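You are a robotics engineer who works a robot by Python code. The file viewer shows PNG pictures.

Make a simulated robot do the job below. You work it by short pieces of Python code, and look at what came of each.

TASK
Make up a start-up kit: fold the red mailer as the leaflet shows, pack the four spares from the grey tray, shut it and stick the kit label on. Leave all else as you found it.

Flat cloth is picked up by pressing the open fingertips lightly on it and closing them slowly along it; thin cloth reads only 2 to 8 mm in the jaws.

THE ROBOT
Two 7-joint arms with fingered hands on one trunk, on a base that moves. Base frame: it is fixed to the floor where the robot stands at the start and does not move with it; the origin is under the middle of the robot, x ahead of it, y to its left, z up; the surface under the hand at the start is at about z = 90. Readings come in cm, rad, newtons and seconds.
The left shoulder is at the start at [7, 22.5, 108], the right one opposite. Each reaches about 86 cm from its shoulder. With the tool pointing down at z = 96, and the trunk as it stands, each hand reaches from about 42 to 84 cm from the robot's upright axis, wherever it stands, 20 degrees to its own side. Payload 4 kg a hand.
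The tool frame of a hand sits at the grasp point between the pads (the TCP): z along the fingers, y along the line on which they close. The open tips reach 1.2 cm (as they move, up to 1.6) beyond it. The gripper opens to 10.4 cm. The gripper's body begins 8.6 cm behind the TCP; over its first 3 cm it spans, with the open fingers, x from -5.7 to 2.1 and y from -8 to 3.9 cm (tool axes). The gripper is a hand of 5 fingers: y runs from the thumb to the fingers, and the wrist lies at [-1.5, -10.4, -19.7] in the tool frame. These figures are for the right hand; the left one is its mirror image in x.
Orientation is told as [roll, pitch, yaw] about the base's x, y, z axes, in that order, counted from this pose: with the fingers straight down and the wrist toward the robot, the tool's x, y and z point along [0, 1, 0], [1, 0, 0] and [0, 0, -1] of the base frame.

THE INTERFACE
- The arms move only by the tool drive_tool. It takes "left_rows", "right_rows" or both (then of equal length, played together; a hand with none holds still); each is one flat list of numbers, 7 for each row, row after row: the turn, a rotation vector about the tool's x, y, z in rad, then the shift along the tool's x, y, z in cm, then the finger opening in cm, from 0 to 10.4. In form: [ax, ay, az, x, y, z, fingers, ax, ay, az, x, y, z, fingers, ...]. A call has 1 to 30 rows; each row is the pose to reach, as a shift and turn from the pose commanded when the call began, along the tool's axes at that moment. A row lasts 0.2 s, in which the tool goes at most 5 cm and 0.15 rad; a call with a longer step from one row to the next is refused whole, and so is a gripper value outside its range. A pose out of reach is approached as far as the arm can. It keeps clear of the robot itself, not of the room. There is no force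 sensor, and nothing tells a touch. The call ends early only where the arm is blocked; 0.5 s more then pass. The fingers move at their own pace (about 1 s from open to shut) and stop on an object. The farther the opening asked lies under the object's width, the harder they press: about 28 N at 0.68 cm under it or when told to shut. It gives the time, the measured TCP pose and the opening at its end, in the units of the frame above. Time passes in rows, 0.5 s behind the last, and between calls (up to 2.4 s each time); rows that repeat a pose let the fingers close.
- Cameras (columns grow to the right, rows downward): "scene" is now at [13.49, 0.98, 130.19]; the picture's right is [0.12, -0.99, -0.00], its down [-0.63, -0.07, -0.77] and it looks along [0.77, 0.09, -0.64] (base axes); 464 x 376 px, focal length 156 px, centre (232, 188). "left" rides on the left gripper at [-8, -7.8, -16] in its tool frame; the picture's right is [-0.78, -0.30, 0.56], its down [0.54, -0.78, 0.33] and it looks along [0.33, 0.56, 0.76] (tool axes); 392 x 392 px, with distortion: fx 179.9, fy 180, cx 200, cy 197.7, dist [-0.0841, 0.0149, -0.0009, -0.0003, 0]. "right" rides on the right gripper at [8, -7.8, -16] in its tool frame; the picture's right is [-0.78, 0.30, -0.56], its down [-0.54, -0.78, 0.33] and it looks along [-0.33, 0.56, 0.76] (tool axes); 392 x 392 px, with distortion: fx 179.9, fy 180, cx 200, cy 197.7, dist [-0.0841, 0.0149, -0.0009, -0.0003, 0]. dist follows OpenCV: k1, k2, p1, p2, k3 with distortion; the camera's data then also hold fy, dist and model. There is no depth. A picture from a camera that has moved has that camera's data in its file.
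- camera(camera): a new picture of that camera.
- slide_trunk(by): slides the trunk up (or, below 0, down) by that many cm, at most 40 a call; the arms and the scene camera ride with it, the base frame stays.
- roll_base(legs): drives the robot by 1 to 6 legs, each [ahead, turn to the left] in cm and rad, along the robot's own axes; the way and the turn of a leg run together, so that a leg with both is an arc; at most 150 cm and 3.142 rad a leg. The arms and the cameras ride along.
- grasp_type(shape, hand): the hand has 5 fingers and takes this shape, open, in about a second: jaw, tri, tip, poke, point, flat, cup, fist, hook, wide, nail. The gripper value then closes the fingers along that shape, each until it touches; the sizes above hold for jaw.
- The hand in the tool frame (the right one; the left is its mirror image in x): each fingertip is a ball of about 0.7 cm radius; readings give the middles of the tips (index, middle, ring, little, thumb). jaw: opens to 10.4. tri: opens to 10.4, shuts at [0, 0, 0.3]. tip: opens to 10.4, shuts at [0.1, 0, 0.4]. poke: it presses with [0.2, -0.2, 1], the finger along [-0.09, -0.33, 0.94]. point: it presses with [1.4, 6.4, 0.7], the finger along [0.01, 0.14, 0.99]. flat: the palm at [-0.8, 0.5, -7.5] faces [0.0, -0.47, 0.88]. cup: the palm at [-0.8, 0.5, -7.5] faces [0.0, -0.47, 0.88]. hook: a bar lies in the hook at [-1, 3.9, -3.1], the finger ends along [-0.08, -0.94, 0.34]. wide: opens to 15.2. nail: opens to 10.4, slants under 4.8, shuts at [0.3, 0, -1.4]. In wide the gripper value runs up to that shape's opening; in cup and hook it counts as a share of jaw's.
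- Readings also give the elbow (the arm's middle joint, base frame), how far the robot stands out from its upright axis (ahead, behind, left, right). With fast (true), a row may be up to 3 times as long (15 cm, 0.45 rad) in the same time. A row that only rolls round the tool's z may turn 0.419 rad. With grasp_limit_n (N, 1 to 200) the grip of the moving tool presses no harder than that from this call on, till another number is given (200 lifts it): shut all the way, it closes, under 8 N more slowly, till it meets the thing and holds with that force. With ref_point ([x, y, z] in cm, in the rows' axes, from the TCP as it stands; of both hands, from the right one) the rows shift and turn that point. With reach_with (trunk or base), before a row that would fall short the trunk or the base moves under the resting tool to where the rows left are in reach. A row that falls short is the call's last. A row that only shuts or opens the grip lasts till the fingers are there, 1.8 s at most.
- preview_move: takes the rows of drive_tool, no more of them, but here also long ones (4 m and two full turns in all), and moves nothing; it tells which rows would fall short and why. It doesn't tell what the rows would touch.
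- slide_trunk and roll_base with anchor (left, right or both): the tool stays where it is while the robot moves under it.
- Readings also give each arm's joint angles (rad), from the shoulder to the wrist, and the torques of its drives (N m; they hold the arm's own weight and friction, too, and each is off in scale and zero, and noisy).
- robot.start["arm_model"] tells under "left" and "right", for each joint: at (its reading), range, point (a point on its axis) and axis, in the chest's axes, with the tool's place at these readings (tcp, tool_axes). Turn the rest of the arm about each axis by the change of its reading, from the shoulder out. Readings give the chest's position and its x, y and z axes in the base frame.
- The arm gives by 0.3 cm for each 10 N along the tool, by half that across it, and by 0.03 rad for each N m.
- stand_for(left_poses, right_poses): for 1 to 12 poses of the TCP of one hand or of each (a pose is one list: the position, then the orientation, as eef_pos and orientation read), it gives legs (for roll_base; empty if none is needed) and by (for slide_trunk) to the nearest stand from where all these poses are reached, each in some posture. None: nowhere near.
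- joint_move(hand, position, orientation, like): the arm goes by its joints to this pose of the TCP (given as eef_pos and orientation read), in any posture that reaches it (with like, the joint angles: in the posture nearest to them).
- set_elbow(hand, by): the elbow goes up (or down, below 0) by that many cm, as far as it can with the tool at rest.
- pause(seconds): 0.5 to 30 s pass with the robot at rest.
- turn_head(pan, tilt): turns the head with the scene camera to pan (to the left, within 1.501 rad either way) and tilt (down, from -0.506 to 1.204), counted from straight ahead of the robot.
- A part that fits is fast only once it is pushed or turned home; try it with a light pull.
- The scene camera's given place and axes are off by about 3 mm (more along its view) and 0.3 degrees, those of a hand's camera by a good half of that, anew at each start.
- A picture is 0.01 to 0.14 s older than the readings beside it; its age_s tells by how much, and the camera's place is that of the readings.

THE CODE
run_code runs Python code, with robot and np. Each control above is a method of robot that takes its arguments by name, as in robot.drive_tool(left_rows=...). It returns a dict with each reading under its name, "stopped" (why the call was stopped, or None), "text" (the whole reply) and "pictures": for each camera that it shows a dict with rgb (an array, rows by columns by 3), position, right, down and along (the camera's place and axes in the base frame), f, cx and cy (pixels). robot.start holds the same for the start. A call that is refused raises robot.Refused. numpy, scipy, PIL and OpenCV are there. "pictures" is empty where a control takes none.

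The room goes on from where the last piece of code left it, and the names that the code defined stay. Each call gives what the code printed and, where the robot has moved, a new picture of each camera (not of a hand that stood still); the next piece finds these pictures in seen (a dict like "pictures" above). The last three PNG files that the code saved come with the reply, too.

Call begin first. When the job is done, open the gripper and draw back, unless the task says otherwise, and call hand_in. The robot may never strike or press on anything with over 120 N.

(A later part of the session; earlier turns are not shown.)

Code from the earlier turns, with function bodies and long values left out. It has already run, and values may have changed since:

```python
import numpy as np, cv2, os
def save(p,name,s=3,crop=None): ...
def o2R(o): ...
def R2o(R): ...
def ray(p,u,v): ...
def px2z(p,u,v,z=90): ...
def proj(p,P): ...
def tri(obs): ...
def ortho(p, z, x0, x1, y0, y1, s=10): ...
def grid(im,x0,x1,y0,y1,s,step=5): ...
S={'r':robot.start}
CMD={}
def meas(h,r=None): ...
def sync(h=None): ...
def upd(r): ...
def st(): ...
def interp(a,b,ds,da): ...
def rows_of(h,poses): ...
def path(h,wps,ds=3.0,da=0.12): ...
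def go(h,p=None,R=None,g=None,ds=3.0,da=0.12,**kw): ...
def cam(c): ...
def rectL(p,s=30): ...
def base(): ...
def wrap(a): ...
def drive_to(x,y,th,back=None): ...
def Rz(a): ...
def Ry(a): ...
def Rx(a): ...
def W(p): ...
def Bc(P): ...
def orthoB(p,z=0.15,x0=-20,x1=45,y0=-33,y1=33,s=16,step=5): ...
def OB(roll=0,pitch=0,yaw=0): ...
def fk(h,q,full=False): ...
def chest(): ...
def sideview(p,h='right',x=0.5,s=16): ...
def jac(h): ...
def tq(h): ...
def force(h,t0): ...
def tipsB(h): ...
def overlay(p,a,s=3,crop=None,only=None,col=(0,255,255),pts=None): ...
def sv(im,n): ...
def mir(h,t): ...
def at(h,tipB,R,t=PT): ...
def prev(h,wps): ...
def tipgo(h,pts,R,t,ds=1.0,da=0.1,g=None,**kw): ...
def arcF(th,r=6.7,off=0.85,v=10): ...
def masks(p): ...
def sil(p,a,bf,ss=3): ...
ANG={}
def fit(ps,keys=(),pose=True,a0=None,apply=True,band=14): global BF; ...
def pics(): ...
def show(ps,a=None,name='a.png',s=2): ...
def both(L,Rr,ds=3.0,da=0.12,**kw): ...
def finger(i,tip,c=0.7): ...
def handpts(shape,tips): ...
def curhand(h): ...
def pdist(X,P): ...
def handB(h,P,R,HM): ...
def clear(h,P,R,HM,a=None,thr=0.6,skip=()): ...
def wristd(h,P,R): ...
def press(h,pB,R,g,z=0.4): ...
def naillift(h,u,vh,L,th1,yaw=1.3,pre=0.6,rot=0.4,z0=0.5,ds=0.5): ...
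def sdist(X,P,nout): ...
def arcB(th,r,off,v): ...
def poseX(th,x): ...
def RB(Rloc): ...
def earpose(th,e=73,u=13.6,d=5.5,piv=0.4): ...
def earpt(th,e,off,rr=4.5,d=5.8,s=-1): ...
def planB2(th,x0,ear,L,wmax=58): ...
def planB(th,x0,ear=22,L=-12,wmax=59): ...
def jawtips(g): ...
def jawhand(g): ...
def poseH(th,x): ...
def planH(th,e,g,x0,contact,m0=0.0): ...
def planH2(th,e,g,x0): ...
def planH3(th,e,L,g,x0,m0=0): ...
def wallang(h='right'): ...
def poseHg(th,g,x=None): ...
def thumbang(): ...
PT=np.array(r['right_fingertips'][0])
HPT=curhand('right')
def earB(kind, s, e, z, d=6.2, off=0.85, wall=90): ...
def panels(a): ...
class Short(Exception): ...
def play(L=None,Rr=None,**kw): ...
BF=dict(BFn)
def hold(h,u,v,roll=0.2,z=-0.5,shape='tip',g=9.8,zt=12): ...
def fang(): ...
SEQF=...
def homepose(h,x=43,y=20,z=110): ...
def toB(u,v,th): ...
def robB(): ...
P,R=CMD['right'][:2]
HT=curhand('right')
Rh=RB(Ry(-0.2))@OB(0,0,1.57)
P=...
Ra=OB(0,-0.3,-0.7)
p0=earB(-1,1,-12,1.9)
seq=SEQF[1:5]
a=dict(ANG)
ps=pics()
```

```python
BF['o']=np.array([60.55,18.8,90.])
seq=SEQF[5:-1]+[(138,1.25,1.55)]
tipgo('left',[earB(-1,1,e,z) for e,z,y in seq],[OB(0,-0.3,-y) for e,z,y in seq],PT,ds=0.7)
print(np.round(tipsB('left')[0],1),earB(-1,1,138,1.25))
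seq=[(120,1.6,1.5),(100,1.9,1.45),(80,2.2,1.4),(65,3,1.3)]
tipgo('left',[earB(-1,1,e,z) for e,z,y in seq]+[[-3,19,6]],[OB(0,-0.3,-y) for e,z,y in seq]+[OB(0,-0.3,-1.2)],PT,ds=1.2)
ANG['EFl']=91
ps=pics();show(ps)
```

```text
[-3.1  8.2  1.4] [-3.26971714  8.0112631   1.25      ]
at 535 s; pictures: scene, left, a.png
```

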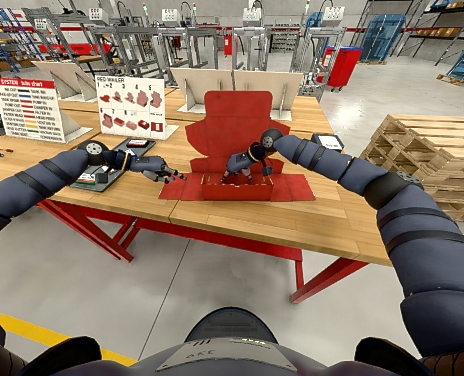

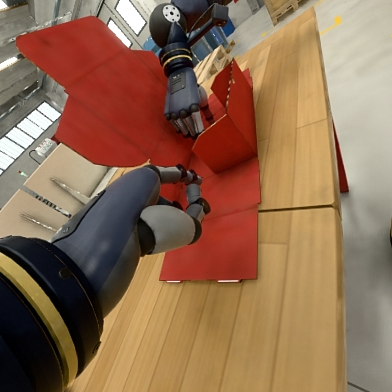

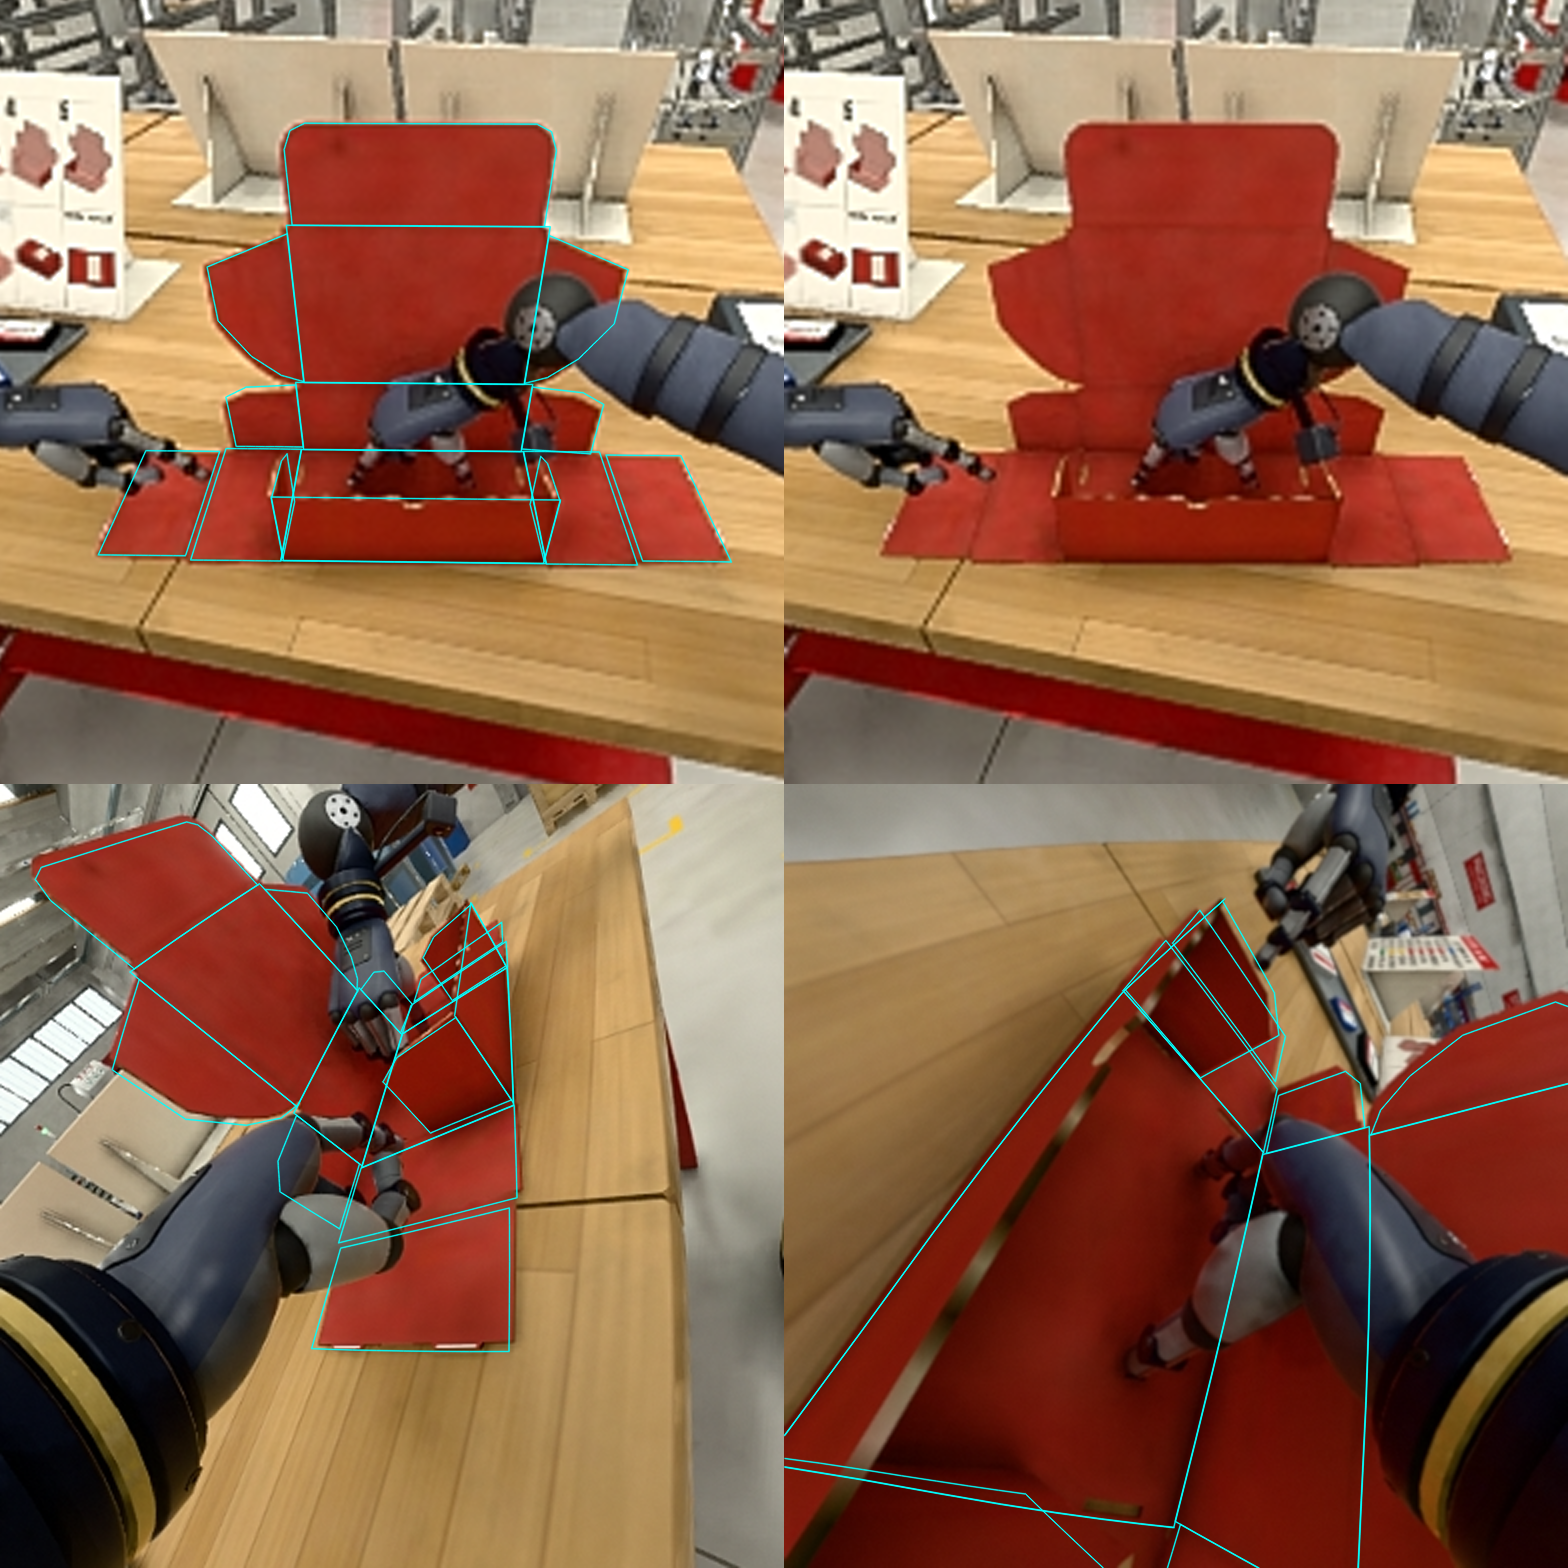

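```python
from scipy.optimize import minimize
def dists(h,P,R,HM,a):
    X=handB(h,P,R,HM)
    D={n:pdist(X,Q)-HM[2]-0.08 for n,Q in panels(a).items()};D['table']=X[:,2]-0.1-HM[2]
    return D
NM=np.array(HPT[0])
def optR(h,tip,a,ear,x0,pref,t=PT,HM=None,marg=1.3,ymax=1.8):
    HM=HPT if HM is None else HM;NM=np.array(HM[0]);s=1 if h=='left' else -1
    def Rof(x): return RB(Rz(-s*x[2]))@OB(s*x[0],x[1],0)
    def cost(x):
        R=Rof(x);D=dists(h,at(h,tip,R,t),R,HM,a);c=0
        for n,d in D.items():
            if n==ear:
                c+=10*np.sum(np.maximum(0,0.6-d[~np.isin(NM,['idxD','idxM'])])**2)+10*np.sum(np.maximum(0,0.25-d[NM=='idxM'])**2)
            elif n in('table','base','Sl','Sr','Il','Ir'): c+=5*np.sum(np.maximum(0,marg-d[~np.isin(NM,['idxD','idxM'])])**2)
            else: c+=5*np.sum(np.maximum(0,marg-d)**2)
        return c+1.5*np.sum((x-pref)**2)+3*np.sum((x-x0)**2)+50*max(0,x[2]-ymax)**2
    r=minimize(cost,x0,method='Nelder-Mead',options=dict(maxfev=200,xatol=0.01,fatol=0.005,initial_simplex=np.vstack([x0,x0+np.eye(3)*0.12])))
    return r.x,Rof(r.x)
ANG['B']=87.5
x=np.array([0,-0.4,1.65]);PLB=[]
for e,z in [(-14,1.7),(0,1.7),(15,1.7),(30,1.7),(45,1.7),(60,1.8),(75,1.9),(90,1.9),(105,1.9),(118,1.6),(129,1.4),(138,1.3)]:
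    a=dict(ANG);a['EBl']=max(e,0);a['B']=89
    tip=earB(1,1,e,z,d=6.3)
    x,Ra=optR('left',tip,a,'EBl',x,np.array([0,-0.35,1.5]))
    PLB.append((e,z,x.copy()));P=at('left',tip,Ra)
    print(e,np.round(tip,1),np.round(x,2),np.round(Bc(P+Ra@mir('left',[-1.5,-10.4,-19.7])),1),clear('left',P,Ra,HPT,a,thr=1.2))
```

```text
-14 [10.4 18.   1.7] [ 0.   -0.39  1.6 ] [13.8 40.9 13.8] table/idxD:0.9
0 [ 8.9 18.4  1.7] [-0.12 -0.38  1.59] [14.4 41.  13.5] EBl/idxD:-0.1 EBl/idxM:0.1 EBl/idxP:0.6 Sl/idxD:0.9 table/idxD:1
15 [ 7.2 18.4  1.7] [-0.1  -0.37  1.55] [11.6 41.1 13.8] EBl/idxD:-0 EBl/idxM:0.2 EBl/idxP:0.8 Sl/idxD:0.8 table/idxD:1
30 [ 5.6 17.9  1.7] [-0.07 -0.37  1.53] [ 8.9 40.7 13.9] EBl/idxD:0 EBl/idxM:0.2 Sl/idxD:0.8 EBl/idxP:1 table/idxD:1
45 [ 4.2 17.1  1.7] [-0.05 -0.37  1.52] [ 6.7 39.9 14.1] EBl/idxD:0.1 EBl/idxM:0.3 Sl/idxD:0.8 table/idxD:1 EBl/idxP:1.2
60 [ 3.  15.9  1.8] [-0.04 -0.37  1.52] [ 5.2 38.8 14.2] EBl/idxD:0.1 EBl/idxM:0.3 Sl/idxD:0.9 table/idxD:1.1
75 [ 2.2 14.5  1.9] [-0.02 -0.37  1.51] [ 4.1 37.3 14.4] EBl/idxD:0.1 EBl/idxM:0.3 Sl/idxD:1 table/idxD:1.2
90 [ 1.8 12.9  1.9] [-0.01 -0.36  1.5 ] [ 3.3 35.7 14.5] EBl/idxD:0.2 EBl/idxM:0.4 Sl/idxD:1 base/idxD:1.1 table/idxD:1.1
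105 [ 1.7 11.2  1.9] [-0.01 -0.37  1.5 ] [ 3.1 34.1 14.3] EBl/idxD:0.2 EBl/idxM:0.4 base/idxD:1 table/idxD:1.1
118 [2.1 9.8 1.6] [ 0.   -0.38  1.5 ] [ 3.3 32.9 13.8] EBl/idxD:0.2 EBl/idxM:0.4 base/idxD:0.7 table/idxD:0.8
129 [2.6 8.7 1.4] [ 0.02 -0.4   1.5 ] [ 3.4 32.  13.2] EBl/idxD:0.3 EBl/idxM:0.4 base/idxD:0.5 table/idxD:0.6
138 [3.2 7.9 1.3] [ 0.04 -0.4   1.49] [ 3.3 31.2 13.2] EBl/idxD:0.3 base/idxD:0.4 EBl/idxM:0.4 table/idxD:0.5
at 535 s; pictures: none, as the robot has not moved
```

```python
go('right',W([2,-0.5,3.2]),ds=1.5);go('right',W([-0.5,-1.8,3.2]))
Ra=OB(0,-0.35,-1.45)
tipgo('left',[[0,24,7]],Ra,PT,ds=2);sync()
upd(robot.roll_base(legs=[[10,0],[0,-0.18]],anchor='both'));sync();print(robB());st()
t0=tq('right');go('right',W([-0.5,-1.8,2.2]),Rh);t0=tq('right');go('right',W([-0.5,-1.8,-0.5]),ds=0.7);print(np.round(force('right',t0),1),np.round(tipsB('right')[[0,4]],1))
def RofB(h,x):
    s=1 if h=='left' else -1
    return RB(Rz(-s*x[2]))@OB(s*x[0],x[1],0)
PLB[0]=(-14,1.8,np.array([-0.1,-0.38,1.55]));PLB[1]=(0,1.7,np.array([-0.11,-0.38,1.55]))
Ra=RofB('left',PLB[0][2]);p0=earB(1,1,-14,1.8,d=6.3)
for p in ([10.6,24,4],p0):
    P=at('left',p,Ra);print(p,wristd('left',P,Ra),clear('left',P,Ra,HPT,thr=1.2))
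prev('left',[(at('left',p,Ra),Ra) for p in ([10.6,24,4],p0)])
```

```text
[-48.34   0.96  -0.17]
left [61.79, 48.88, 94.92] [0.002, -0.352, -1.465] w 0.0 point q [1.089, 1.559, -1.192, 1.702, 2.538, -1.154, -1.417] el [31.58, 73.71, 112.63]
right [60.04, 17.25, 93.34] [-0.202, -0.005, 1.548] w 9.57 tip q [1.45, 0.454, -1.436, 1.796, 1.59, -1.005, -0.496] el [42.43, -20.71, 110.31]
t 543.5 base [12.24, 20.63, -0.185] chest [12.41, 20.9, 113.38]
right err [-0.33  0.21  1.51] 0.012
[-3.1 -1.6 25.6] [[-0.6  3.8  0.7]
 [-0.6 -7.5  0.8]]
[10.6, 24, 4] 58.6 
[10.39885931 17.95722946  1.8       ] 56.5 table/idxD:1.1
every row is in reach
left fingertips at the last pose, as now bent (base frame): [[71.1, 36.7, 91.8], [74.1, 45.3, 94.4], [75.6, 45.6, 94.6], [76.9, 45.8, 94.8], [71.0, 40.7, 93.2]]
at 545 s; pictures: scene, right, left
```

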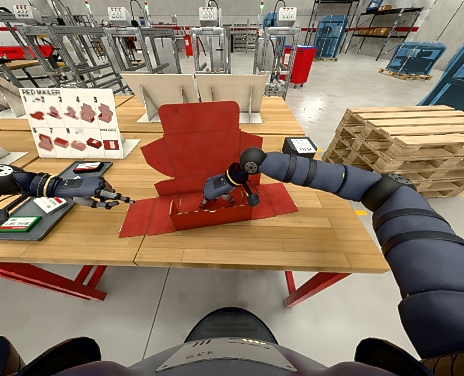

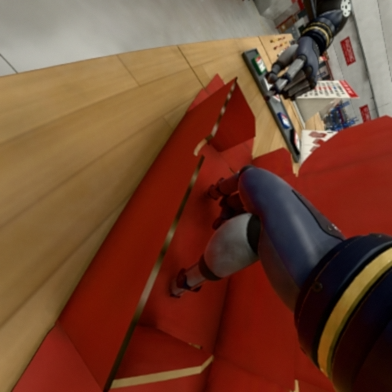

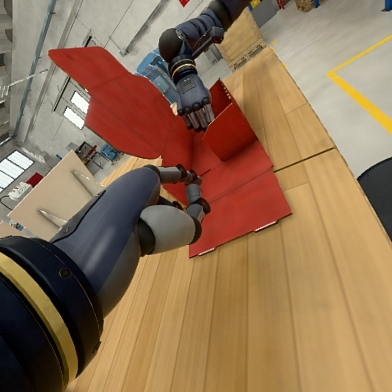

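```python
tipgo('left',[[5,23,6],[10.6,22.5,4],p0],Ra,PT,ds=1.5)
print(np.round(tipsB('left')[0],1),p0)
seq=PLB[1:6]
tipgo('left',[earB(1,1,e,z,d=6.3) for e,z,x in seq],[RofB('left',x) for e,z,x in seq],PT,ds=0.7)
print(np.round(tipsB('left')[0],1))
a=dict(ANG);a['EBl']=60
ps=pics();show(ps,a)
```

```text
[10.4 18.1  1.6] [10.39885931 17.95722946  1.8       ]
[ 2.9 16.   1.9]
at 553 s; pictures: scene, right, left, a.png
```

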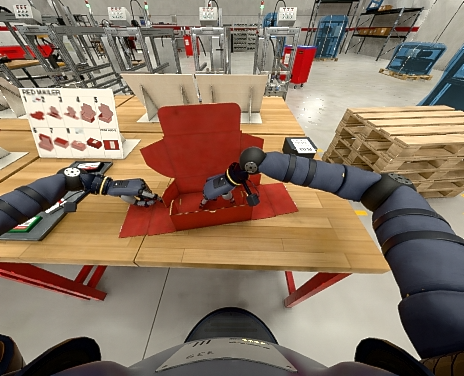

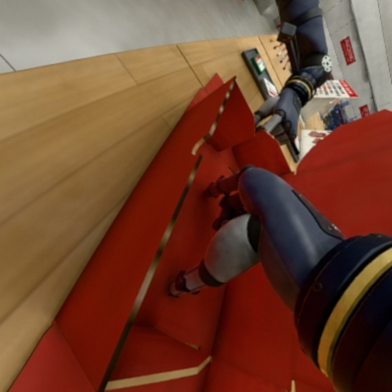

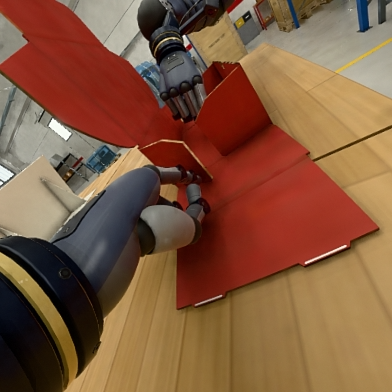

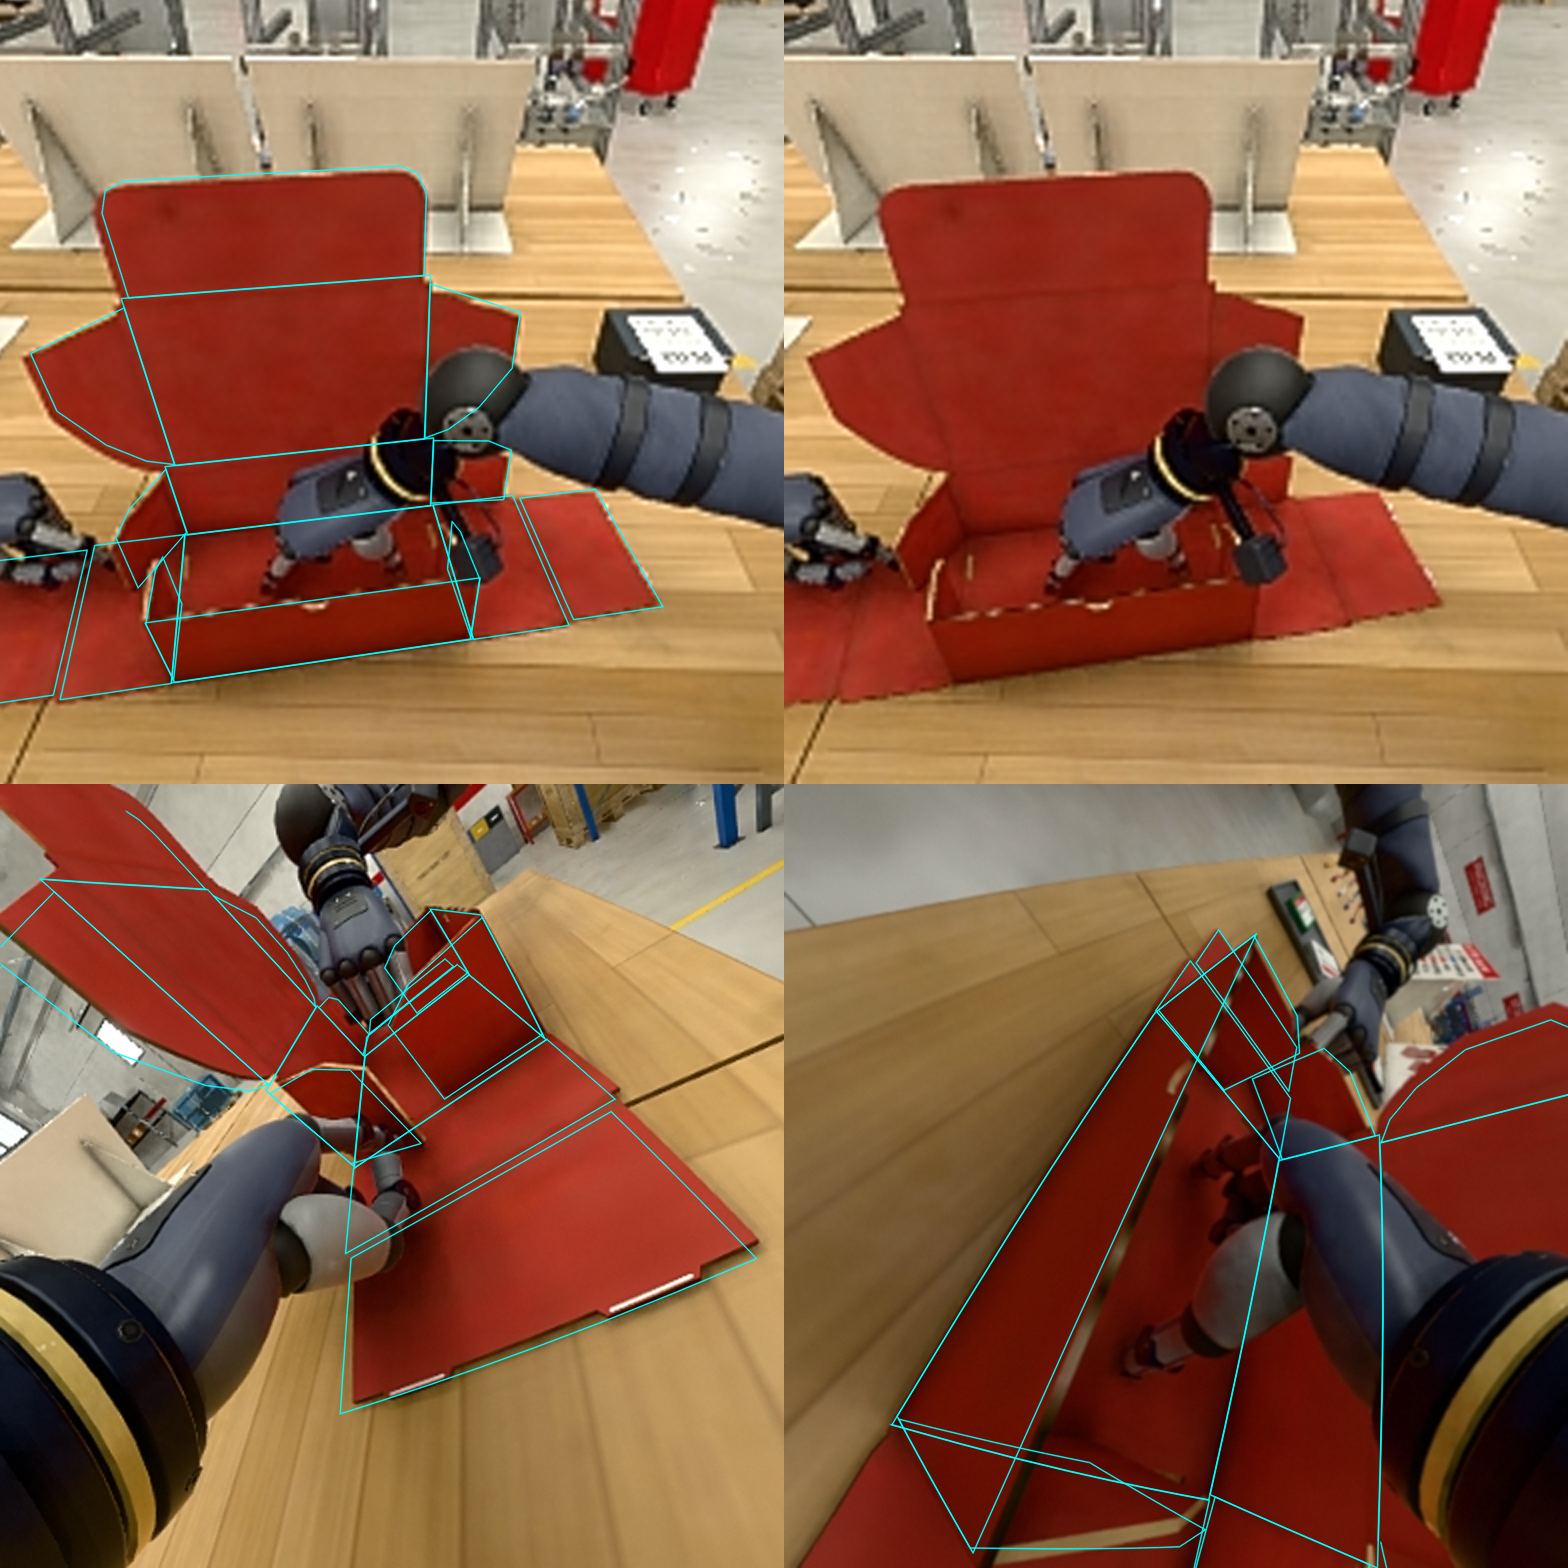

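```python
seq=PLB[6:]
tipgo('left',[earB(1,1,e,z,d=6.3) for e,z,x in seq],[RofB('left',x) for e,z,x in seq],PT,ds=0.7)
print(np.round(tipsB('left')[0],1))
p1=pics()
seq=PLB[5:-1][::-1]
tipgo('left',[earB(1,1,e,z+0.2,d=6.1) for e,z,x in seq]+[[2,20,6]],[RofB('left',x) for e,z,x in seq]+[OB(0,-0.3,-1.4)],PT,ds=1.2)
a=dict(ANG);a['EBl']=138
sv(np.hstack([overlay(p1[1],a,2),overlay(p1[2],a,2)]),'b.png')
ANG['EBl']=91
ps=pics();show(ps)
```

```text
[3.  8.1 1.2]
at 563 s; pictures: scene, right, left, b.png, a.png
```

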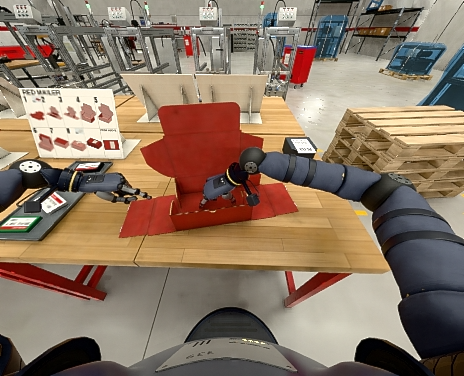

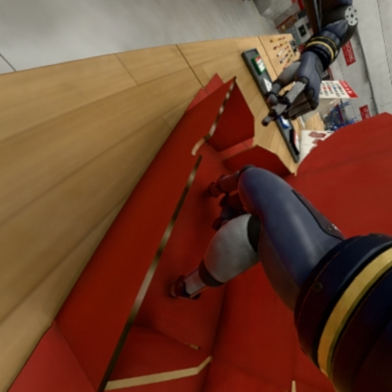

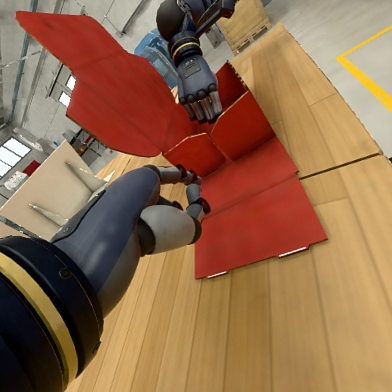

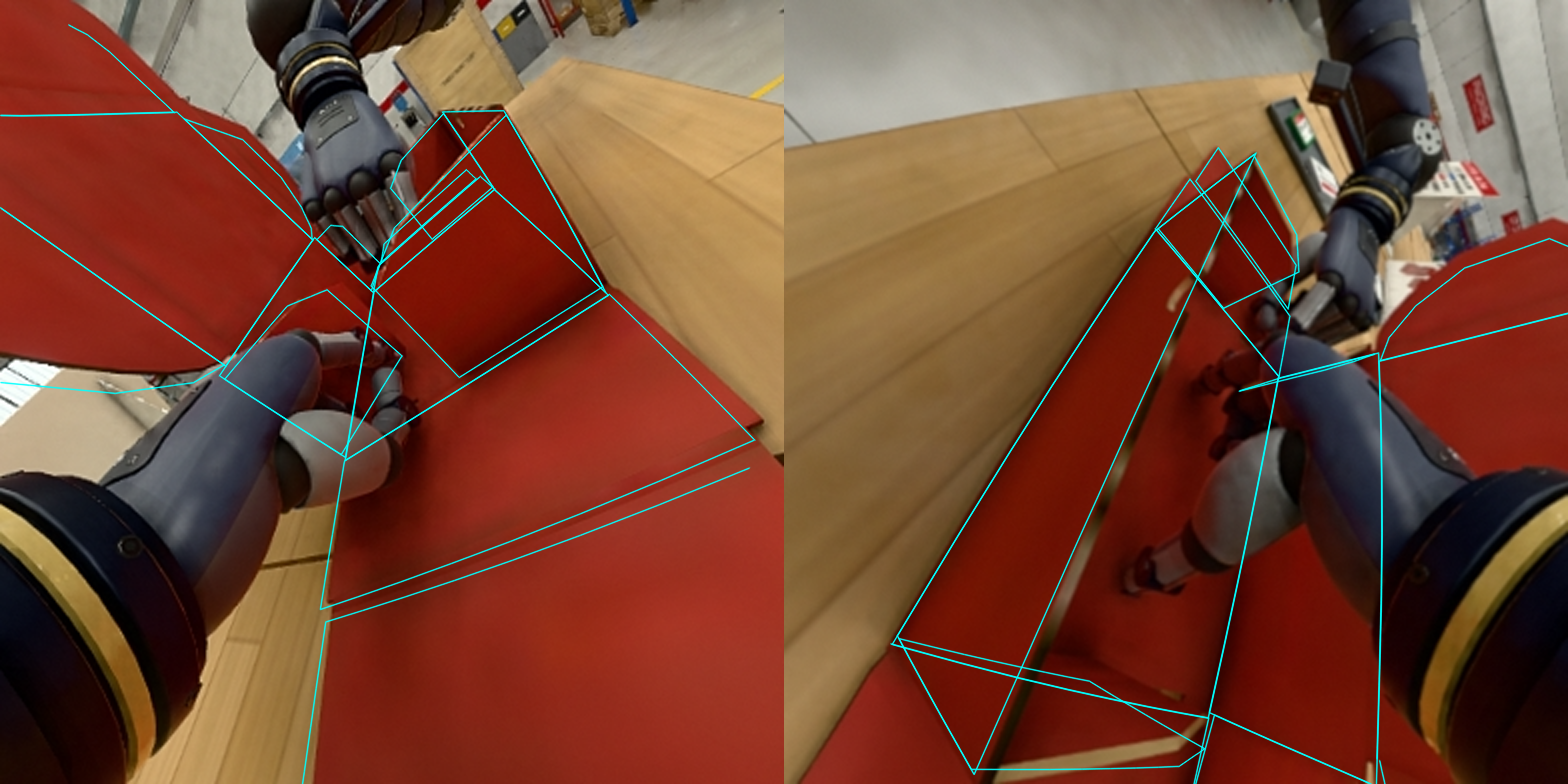

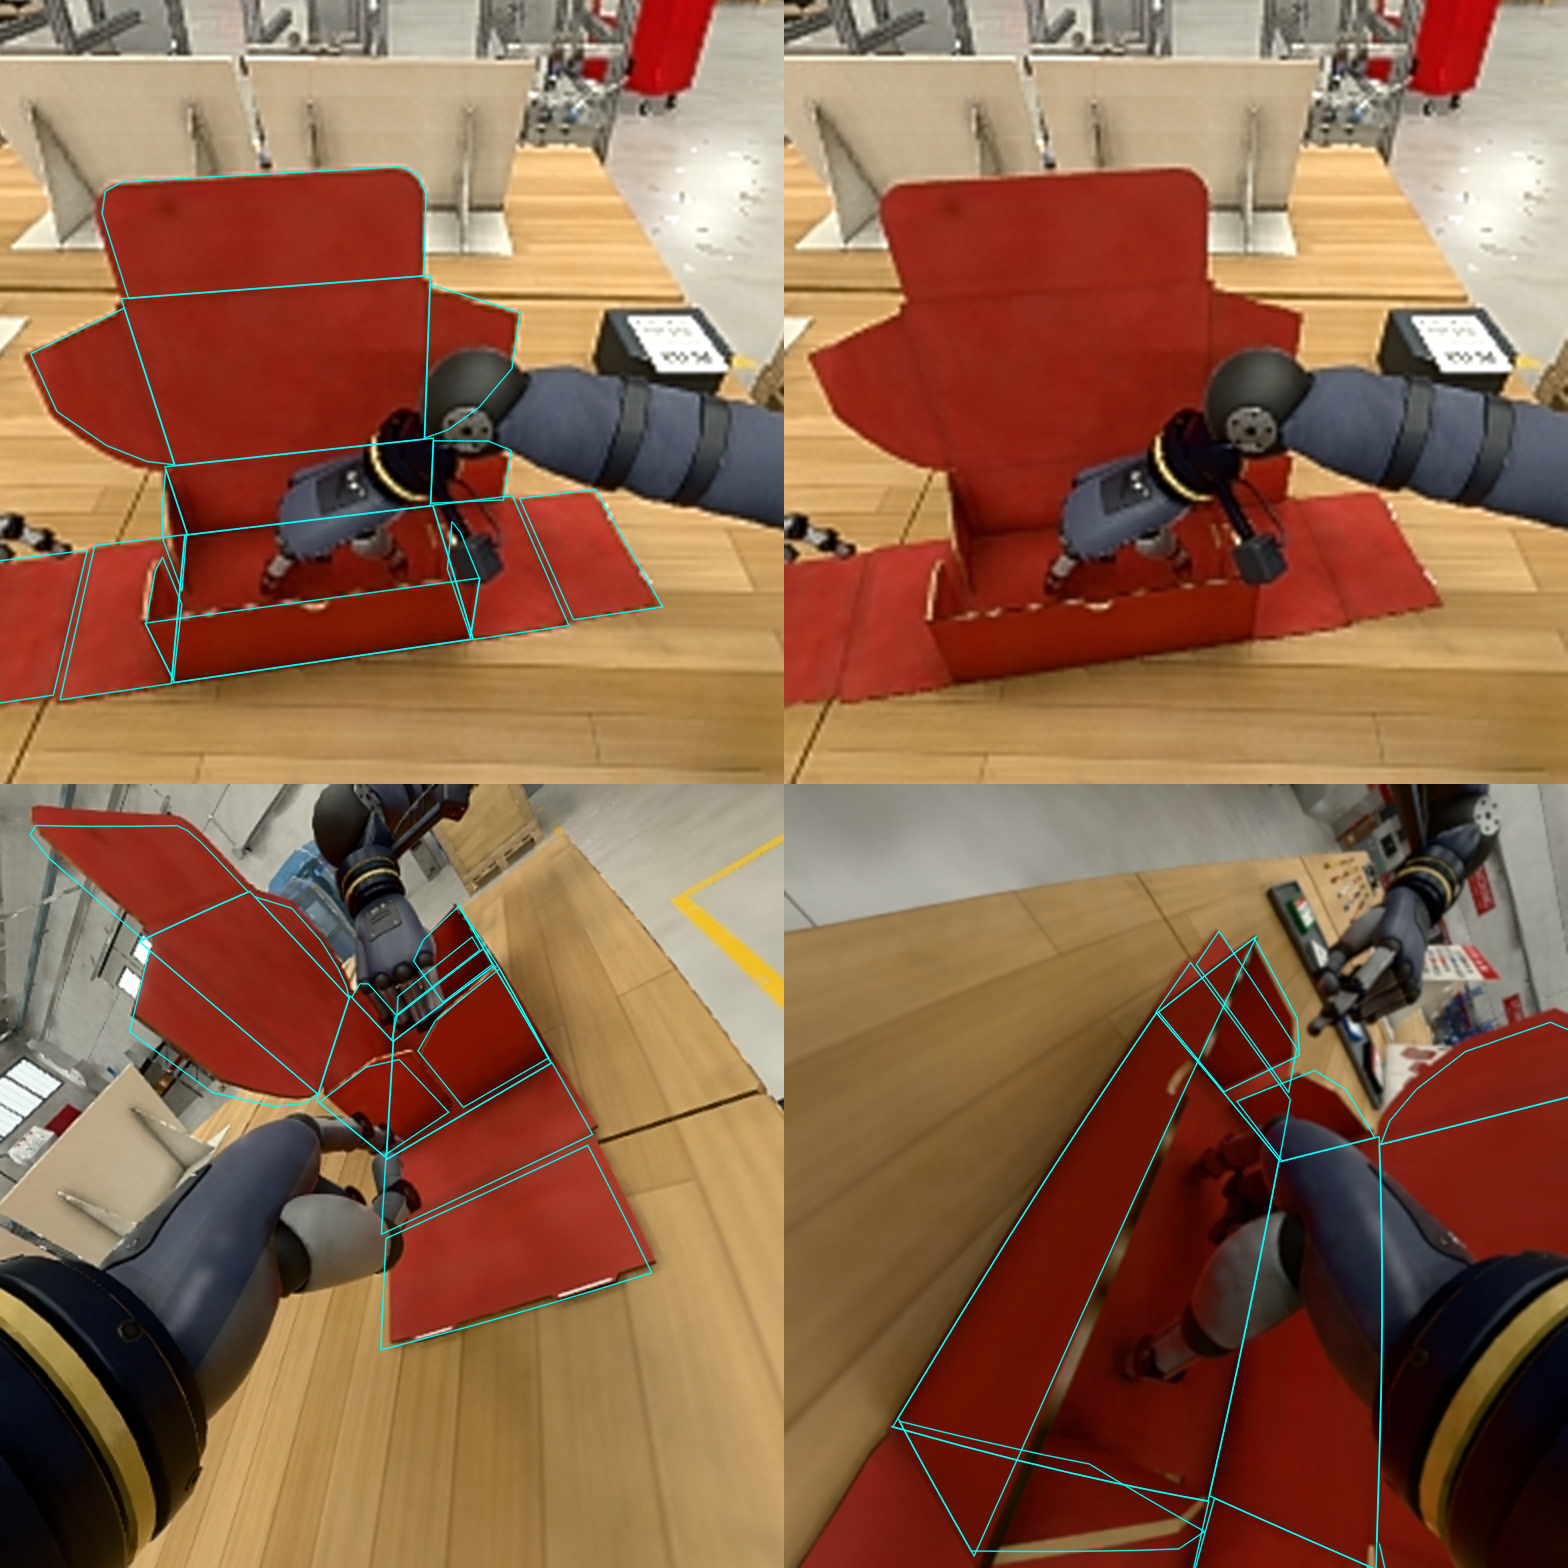

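```python
ANG['EBl']=95
go('right',W([-0.5,-1.8,3.2]),ds=1.5);sync()
RhL=RB(Ry(-0.2))@OB(0,0,-1.57)
both([(CMD['left'][0]+[-4,0,10],None),(W([-3,24,17]),RhL)],[(W([-1,-1.8,14]),None),(W([-4,-22,15]),OB(0,-0.2,1.4))])
upd(robot.grasp_type(shape='point',hand='right'));upd(robot.grasp_type(shape='tip',hand='left'));sync()
upd(robot.roll_base(legs=[[0,0.34]],anchor='both'));sync();print(robB())
ps=pics();fit([ps[0]],keys=('B','L'));show(ps)
st()
```

```text
[-47.88   1.22   0.17]
fit [60.25 19.   90.  ] -0.014 {'F': 90, 'EBr': 6, 'B': 88, 'L': 2, 'EFr': 92, 'EFl': 91, 'EBl': 95} cost 320
left [57.78, 42.82, 106.89] [0.198, -0.001, -1.587] w 9.74 tip q [1.496, 0.871, -1.049, 1.805, 1.97, -1.445, -0.813] el [34.35, 71.48, 112.71]
right [55.85, -3.26, 104.91] [0.001, -0.203, 1.376] w 0.01 point q [1.377, 1.602, -1.093, 2.03, 2.302, -1.211, -0.81] el [28.77, -32.88, 114.06]
t 576.1 base [12.7, 20.88, 0.156] chest [12.37, 20.91, 113.29]
at 577 s; pictures: scene, right, left, a.png
```

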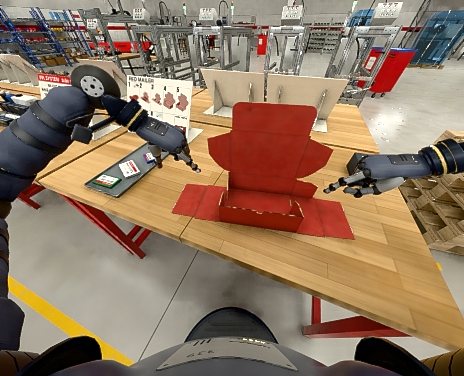

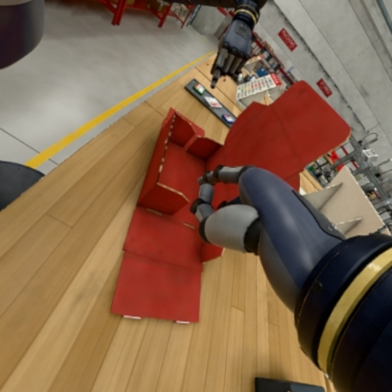

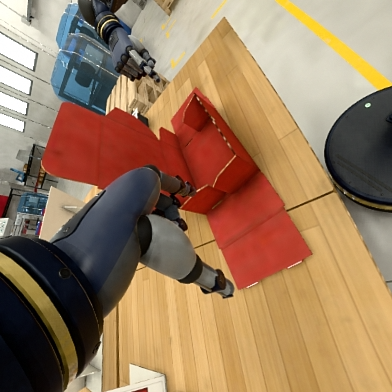

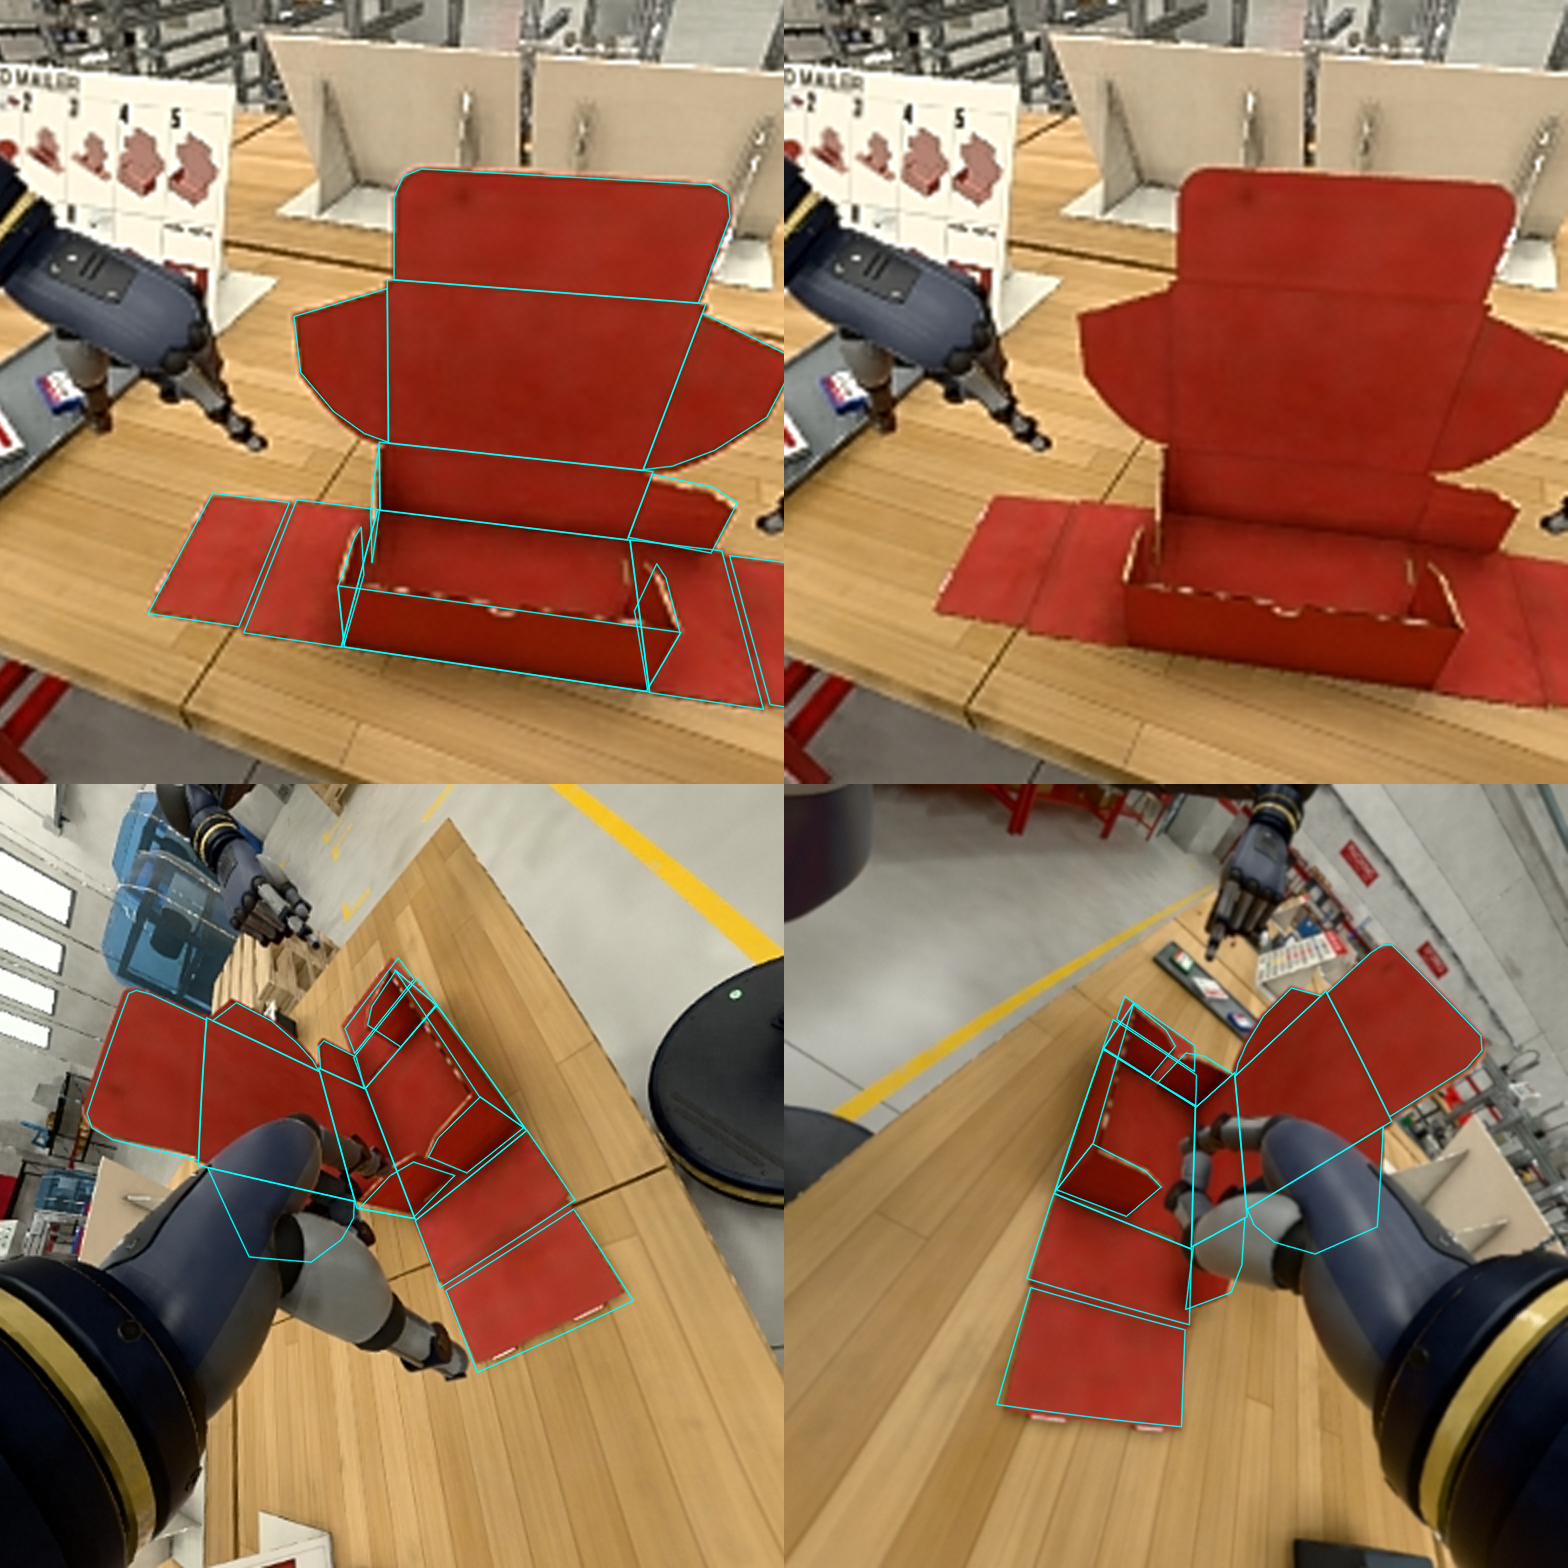

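```python
BF['o']=np.array([60.3,18.85,90.]);ANG['B']=88.5;ANG['L']=1
hold('left',-0.5,1.8,zt=15)
PLR=[(e,z,x.copy()) for e,z,x in PLB]
for i in range(3): PLR[i]=(PLR[i][0],PLR[i][1],np.array([-0.1,-0.35,1.52]))
Ra=RofB('right',PLR[0][2]);p0=earB(1,-1,-14,1.9,d=6.3)
for p in ([5,-23,7],[10.6,-22.5,4.5],p0):
    P=at('right',p,Ra);print(p,wristd('right',P,Ra),np.round(P+Ra@np.array([-1.5,-10.4,-19.7]),1),clear('right',P,Ra,HPT,thr=1.2))
tipgo('right',[[2,-23,8],[10.6,-22.5,4.5],p0],Ra,PT,ds=1.5)
print(np.round(tipsB('right')[0],1),p0)
seq=PLR[1:6]
tipgo('right',[earB(1,-1,e,z,d=6.3) for e,z,x in seq],[RofB('right',x) for e,z,x in seq],PT,ds=0.7)
print(np.round(tipsB('right')[0],1))
a=dict(ANG);a['EBr']=60
ps=pics();show(ps,a)
```

```text
left err [0.03 0.   1.57] 0.018
hold [-2.   3.8 24. ] [[-0.3, -3.7, 0.9], [-0.2, 7.7, 0.9]]
[5, -23, 7] 52.9 [ 68.3 -26.9 109.5] 
[10.6, -22.5, 4.5] 57.8 [ 73.9 -26.4 107. ] 
[ 10.39885931 -17.95722946   1.9       ] 56.1 [ 73.7 -21.9 104.4] table/idxD:1.2
[ 10.1 -18.    2.1] [ 10.39885931 -17.95722946   1.9       ]
[  3.1 -16.1   1.8]
at 593 s; pictures: scene, right, left, a.png
```

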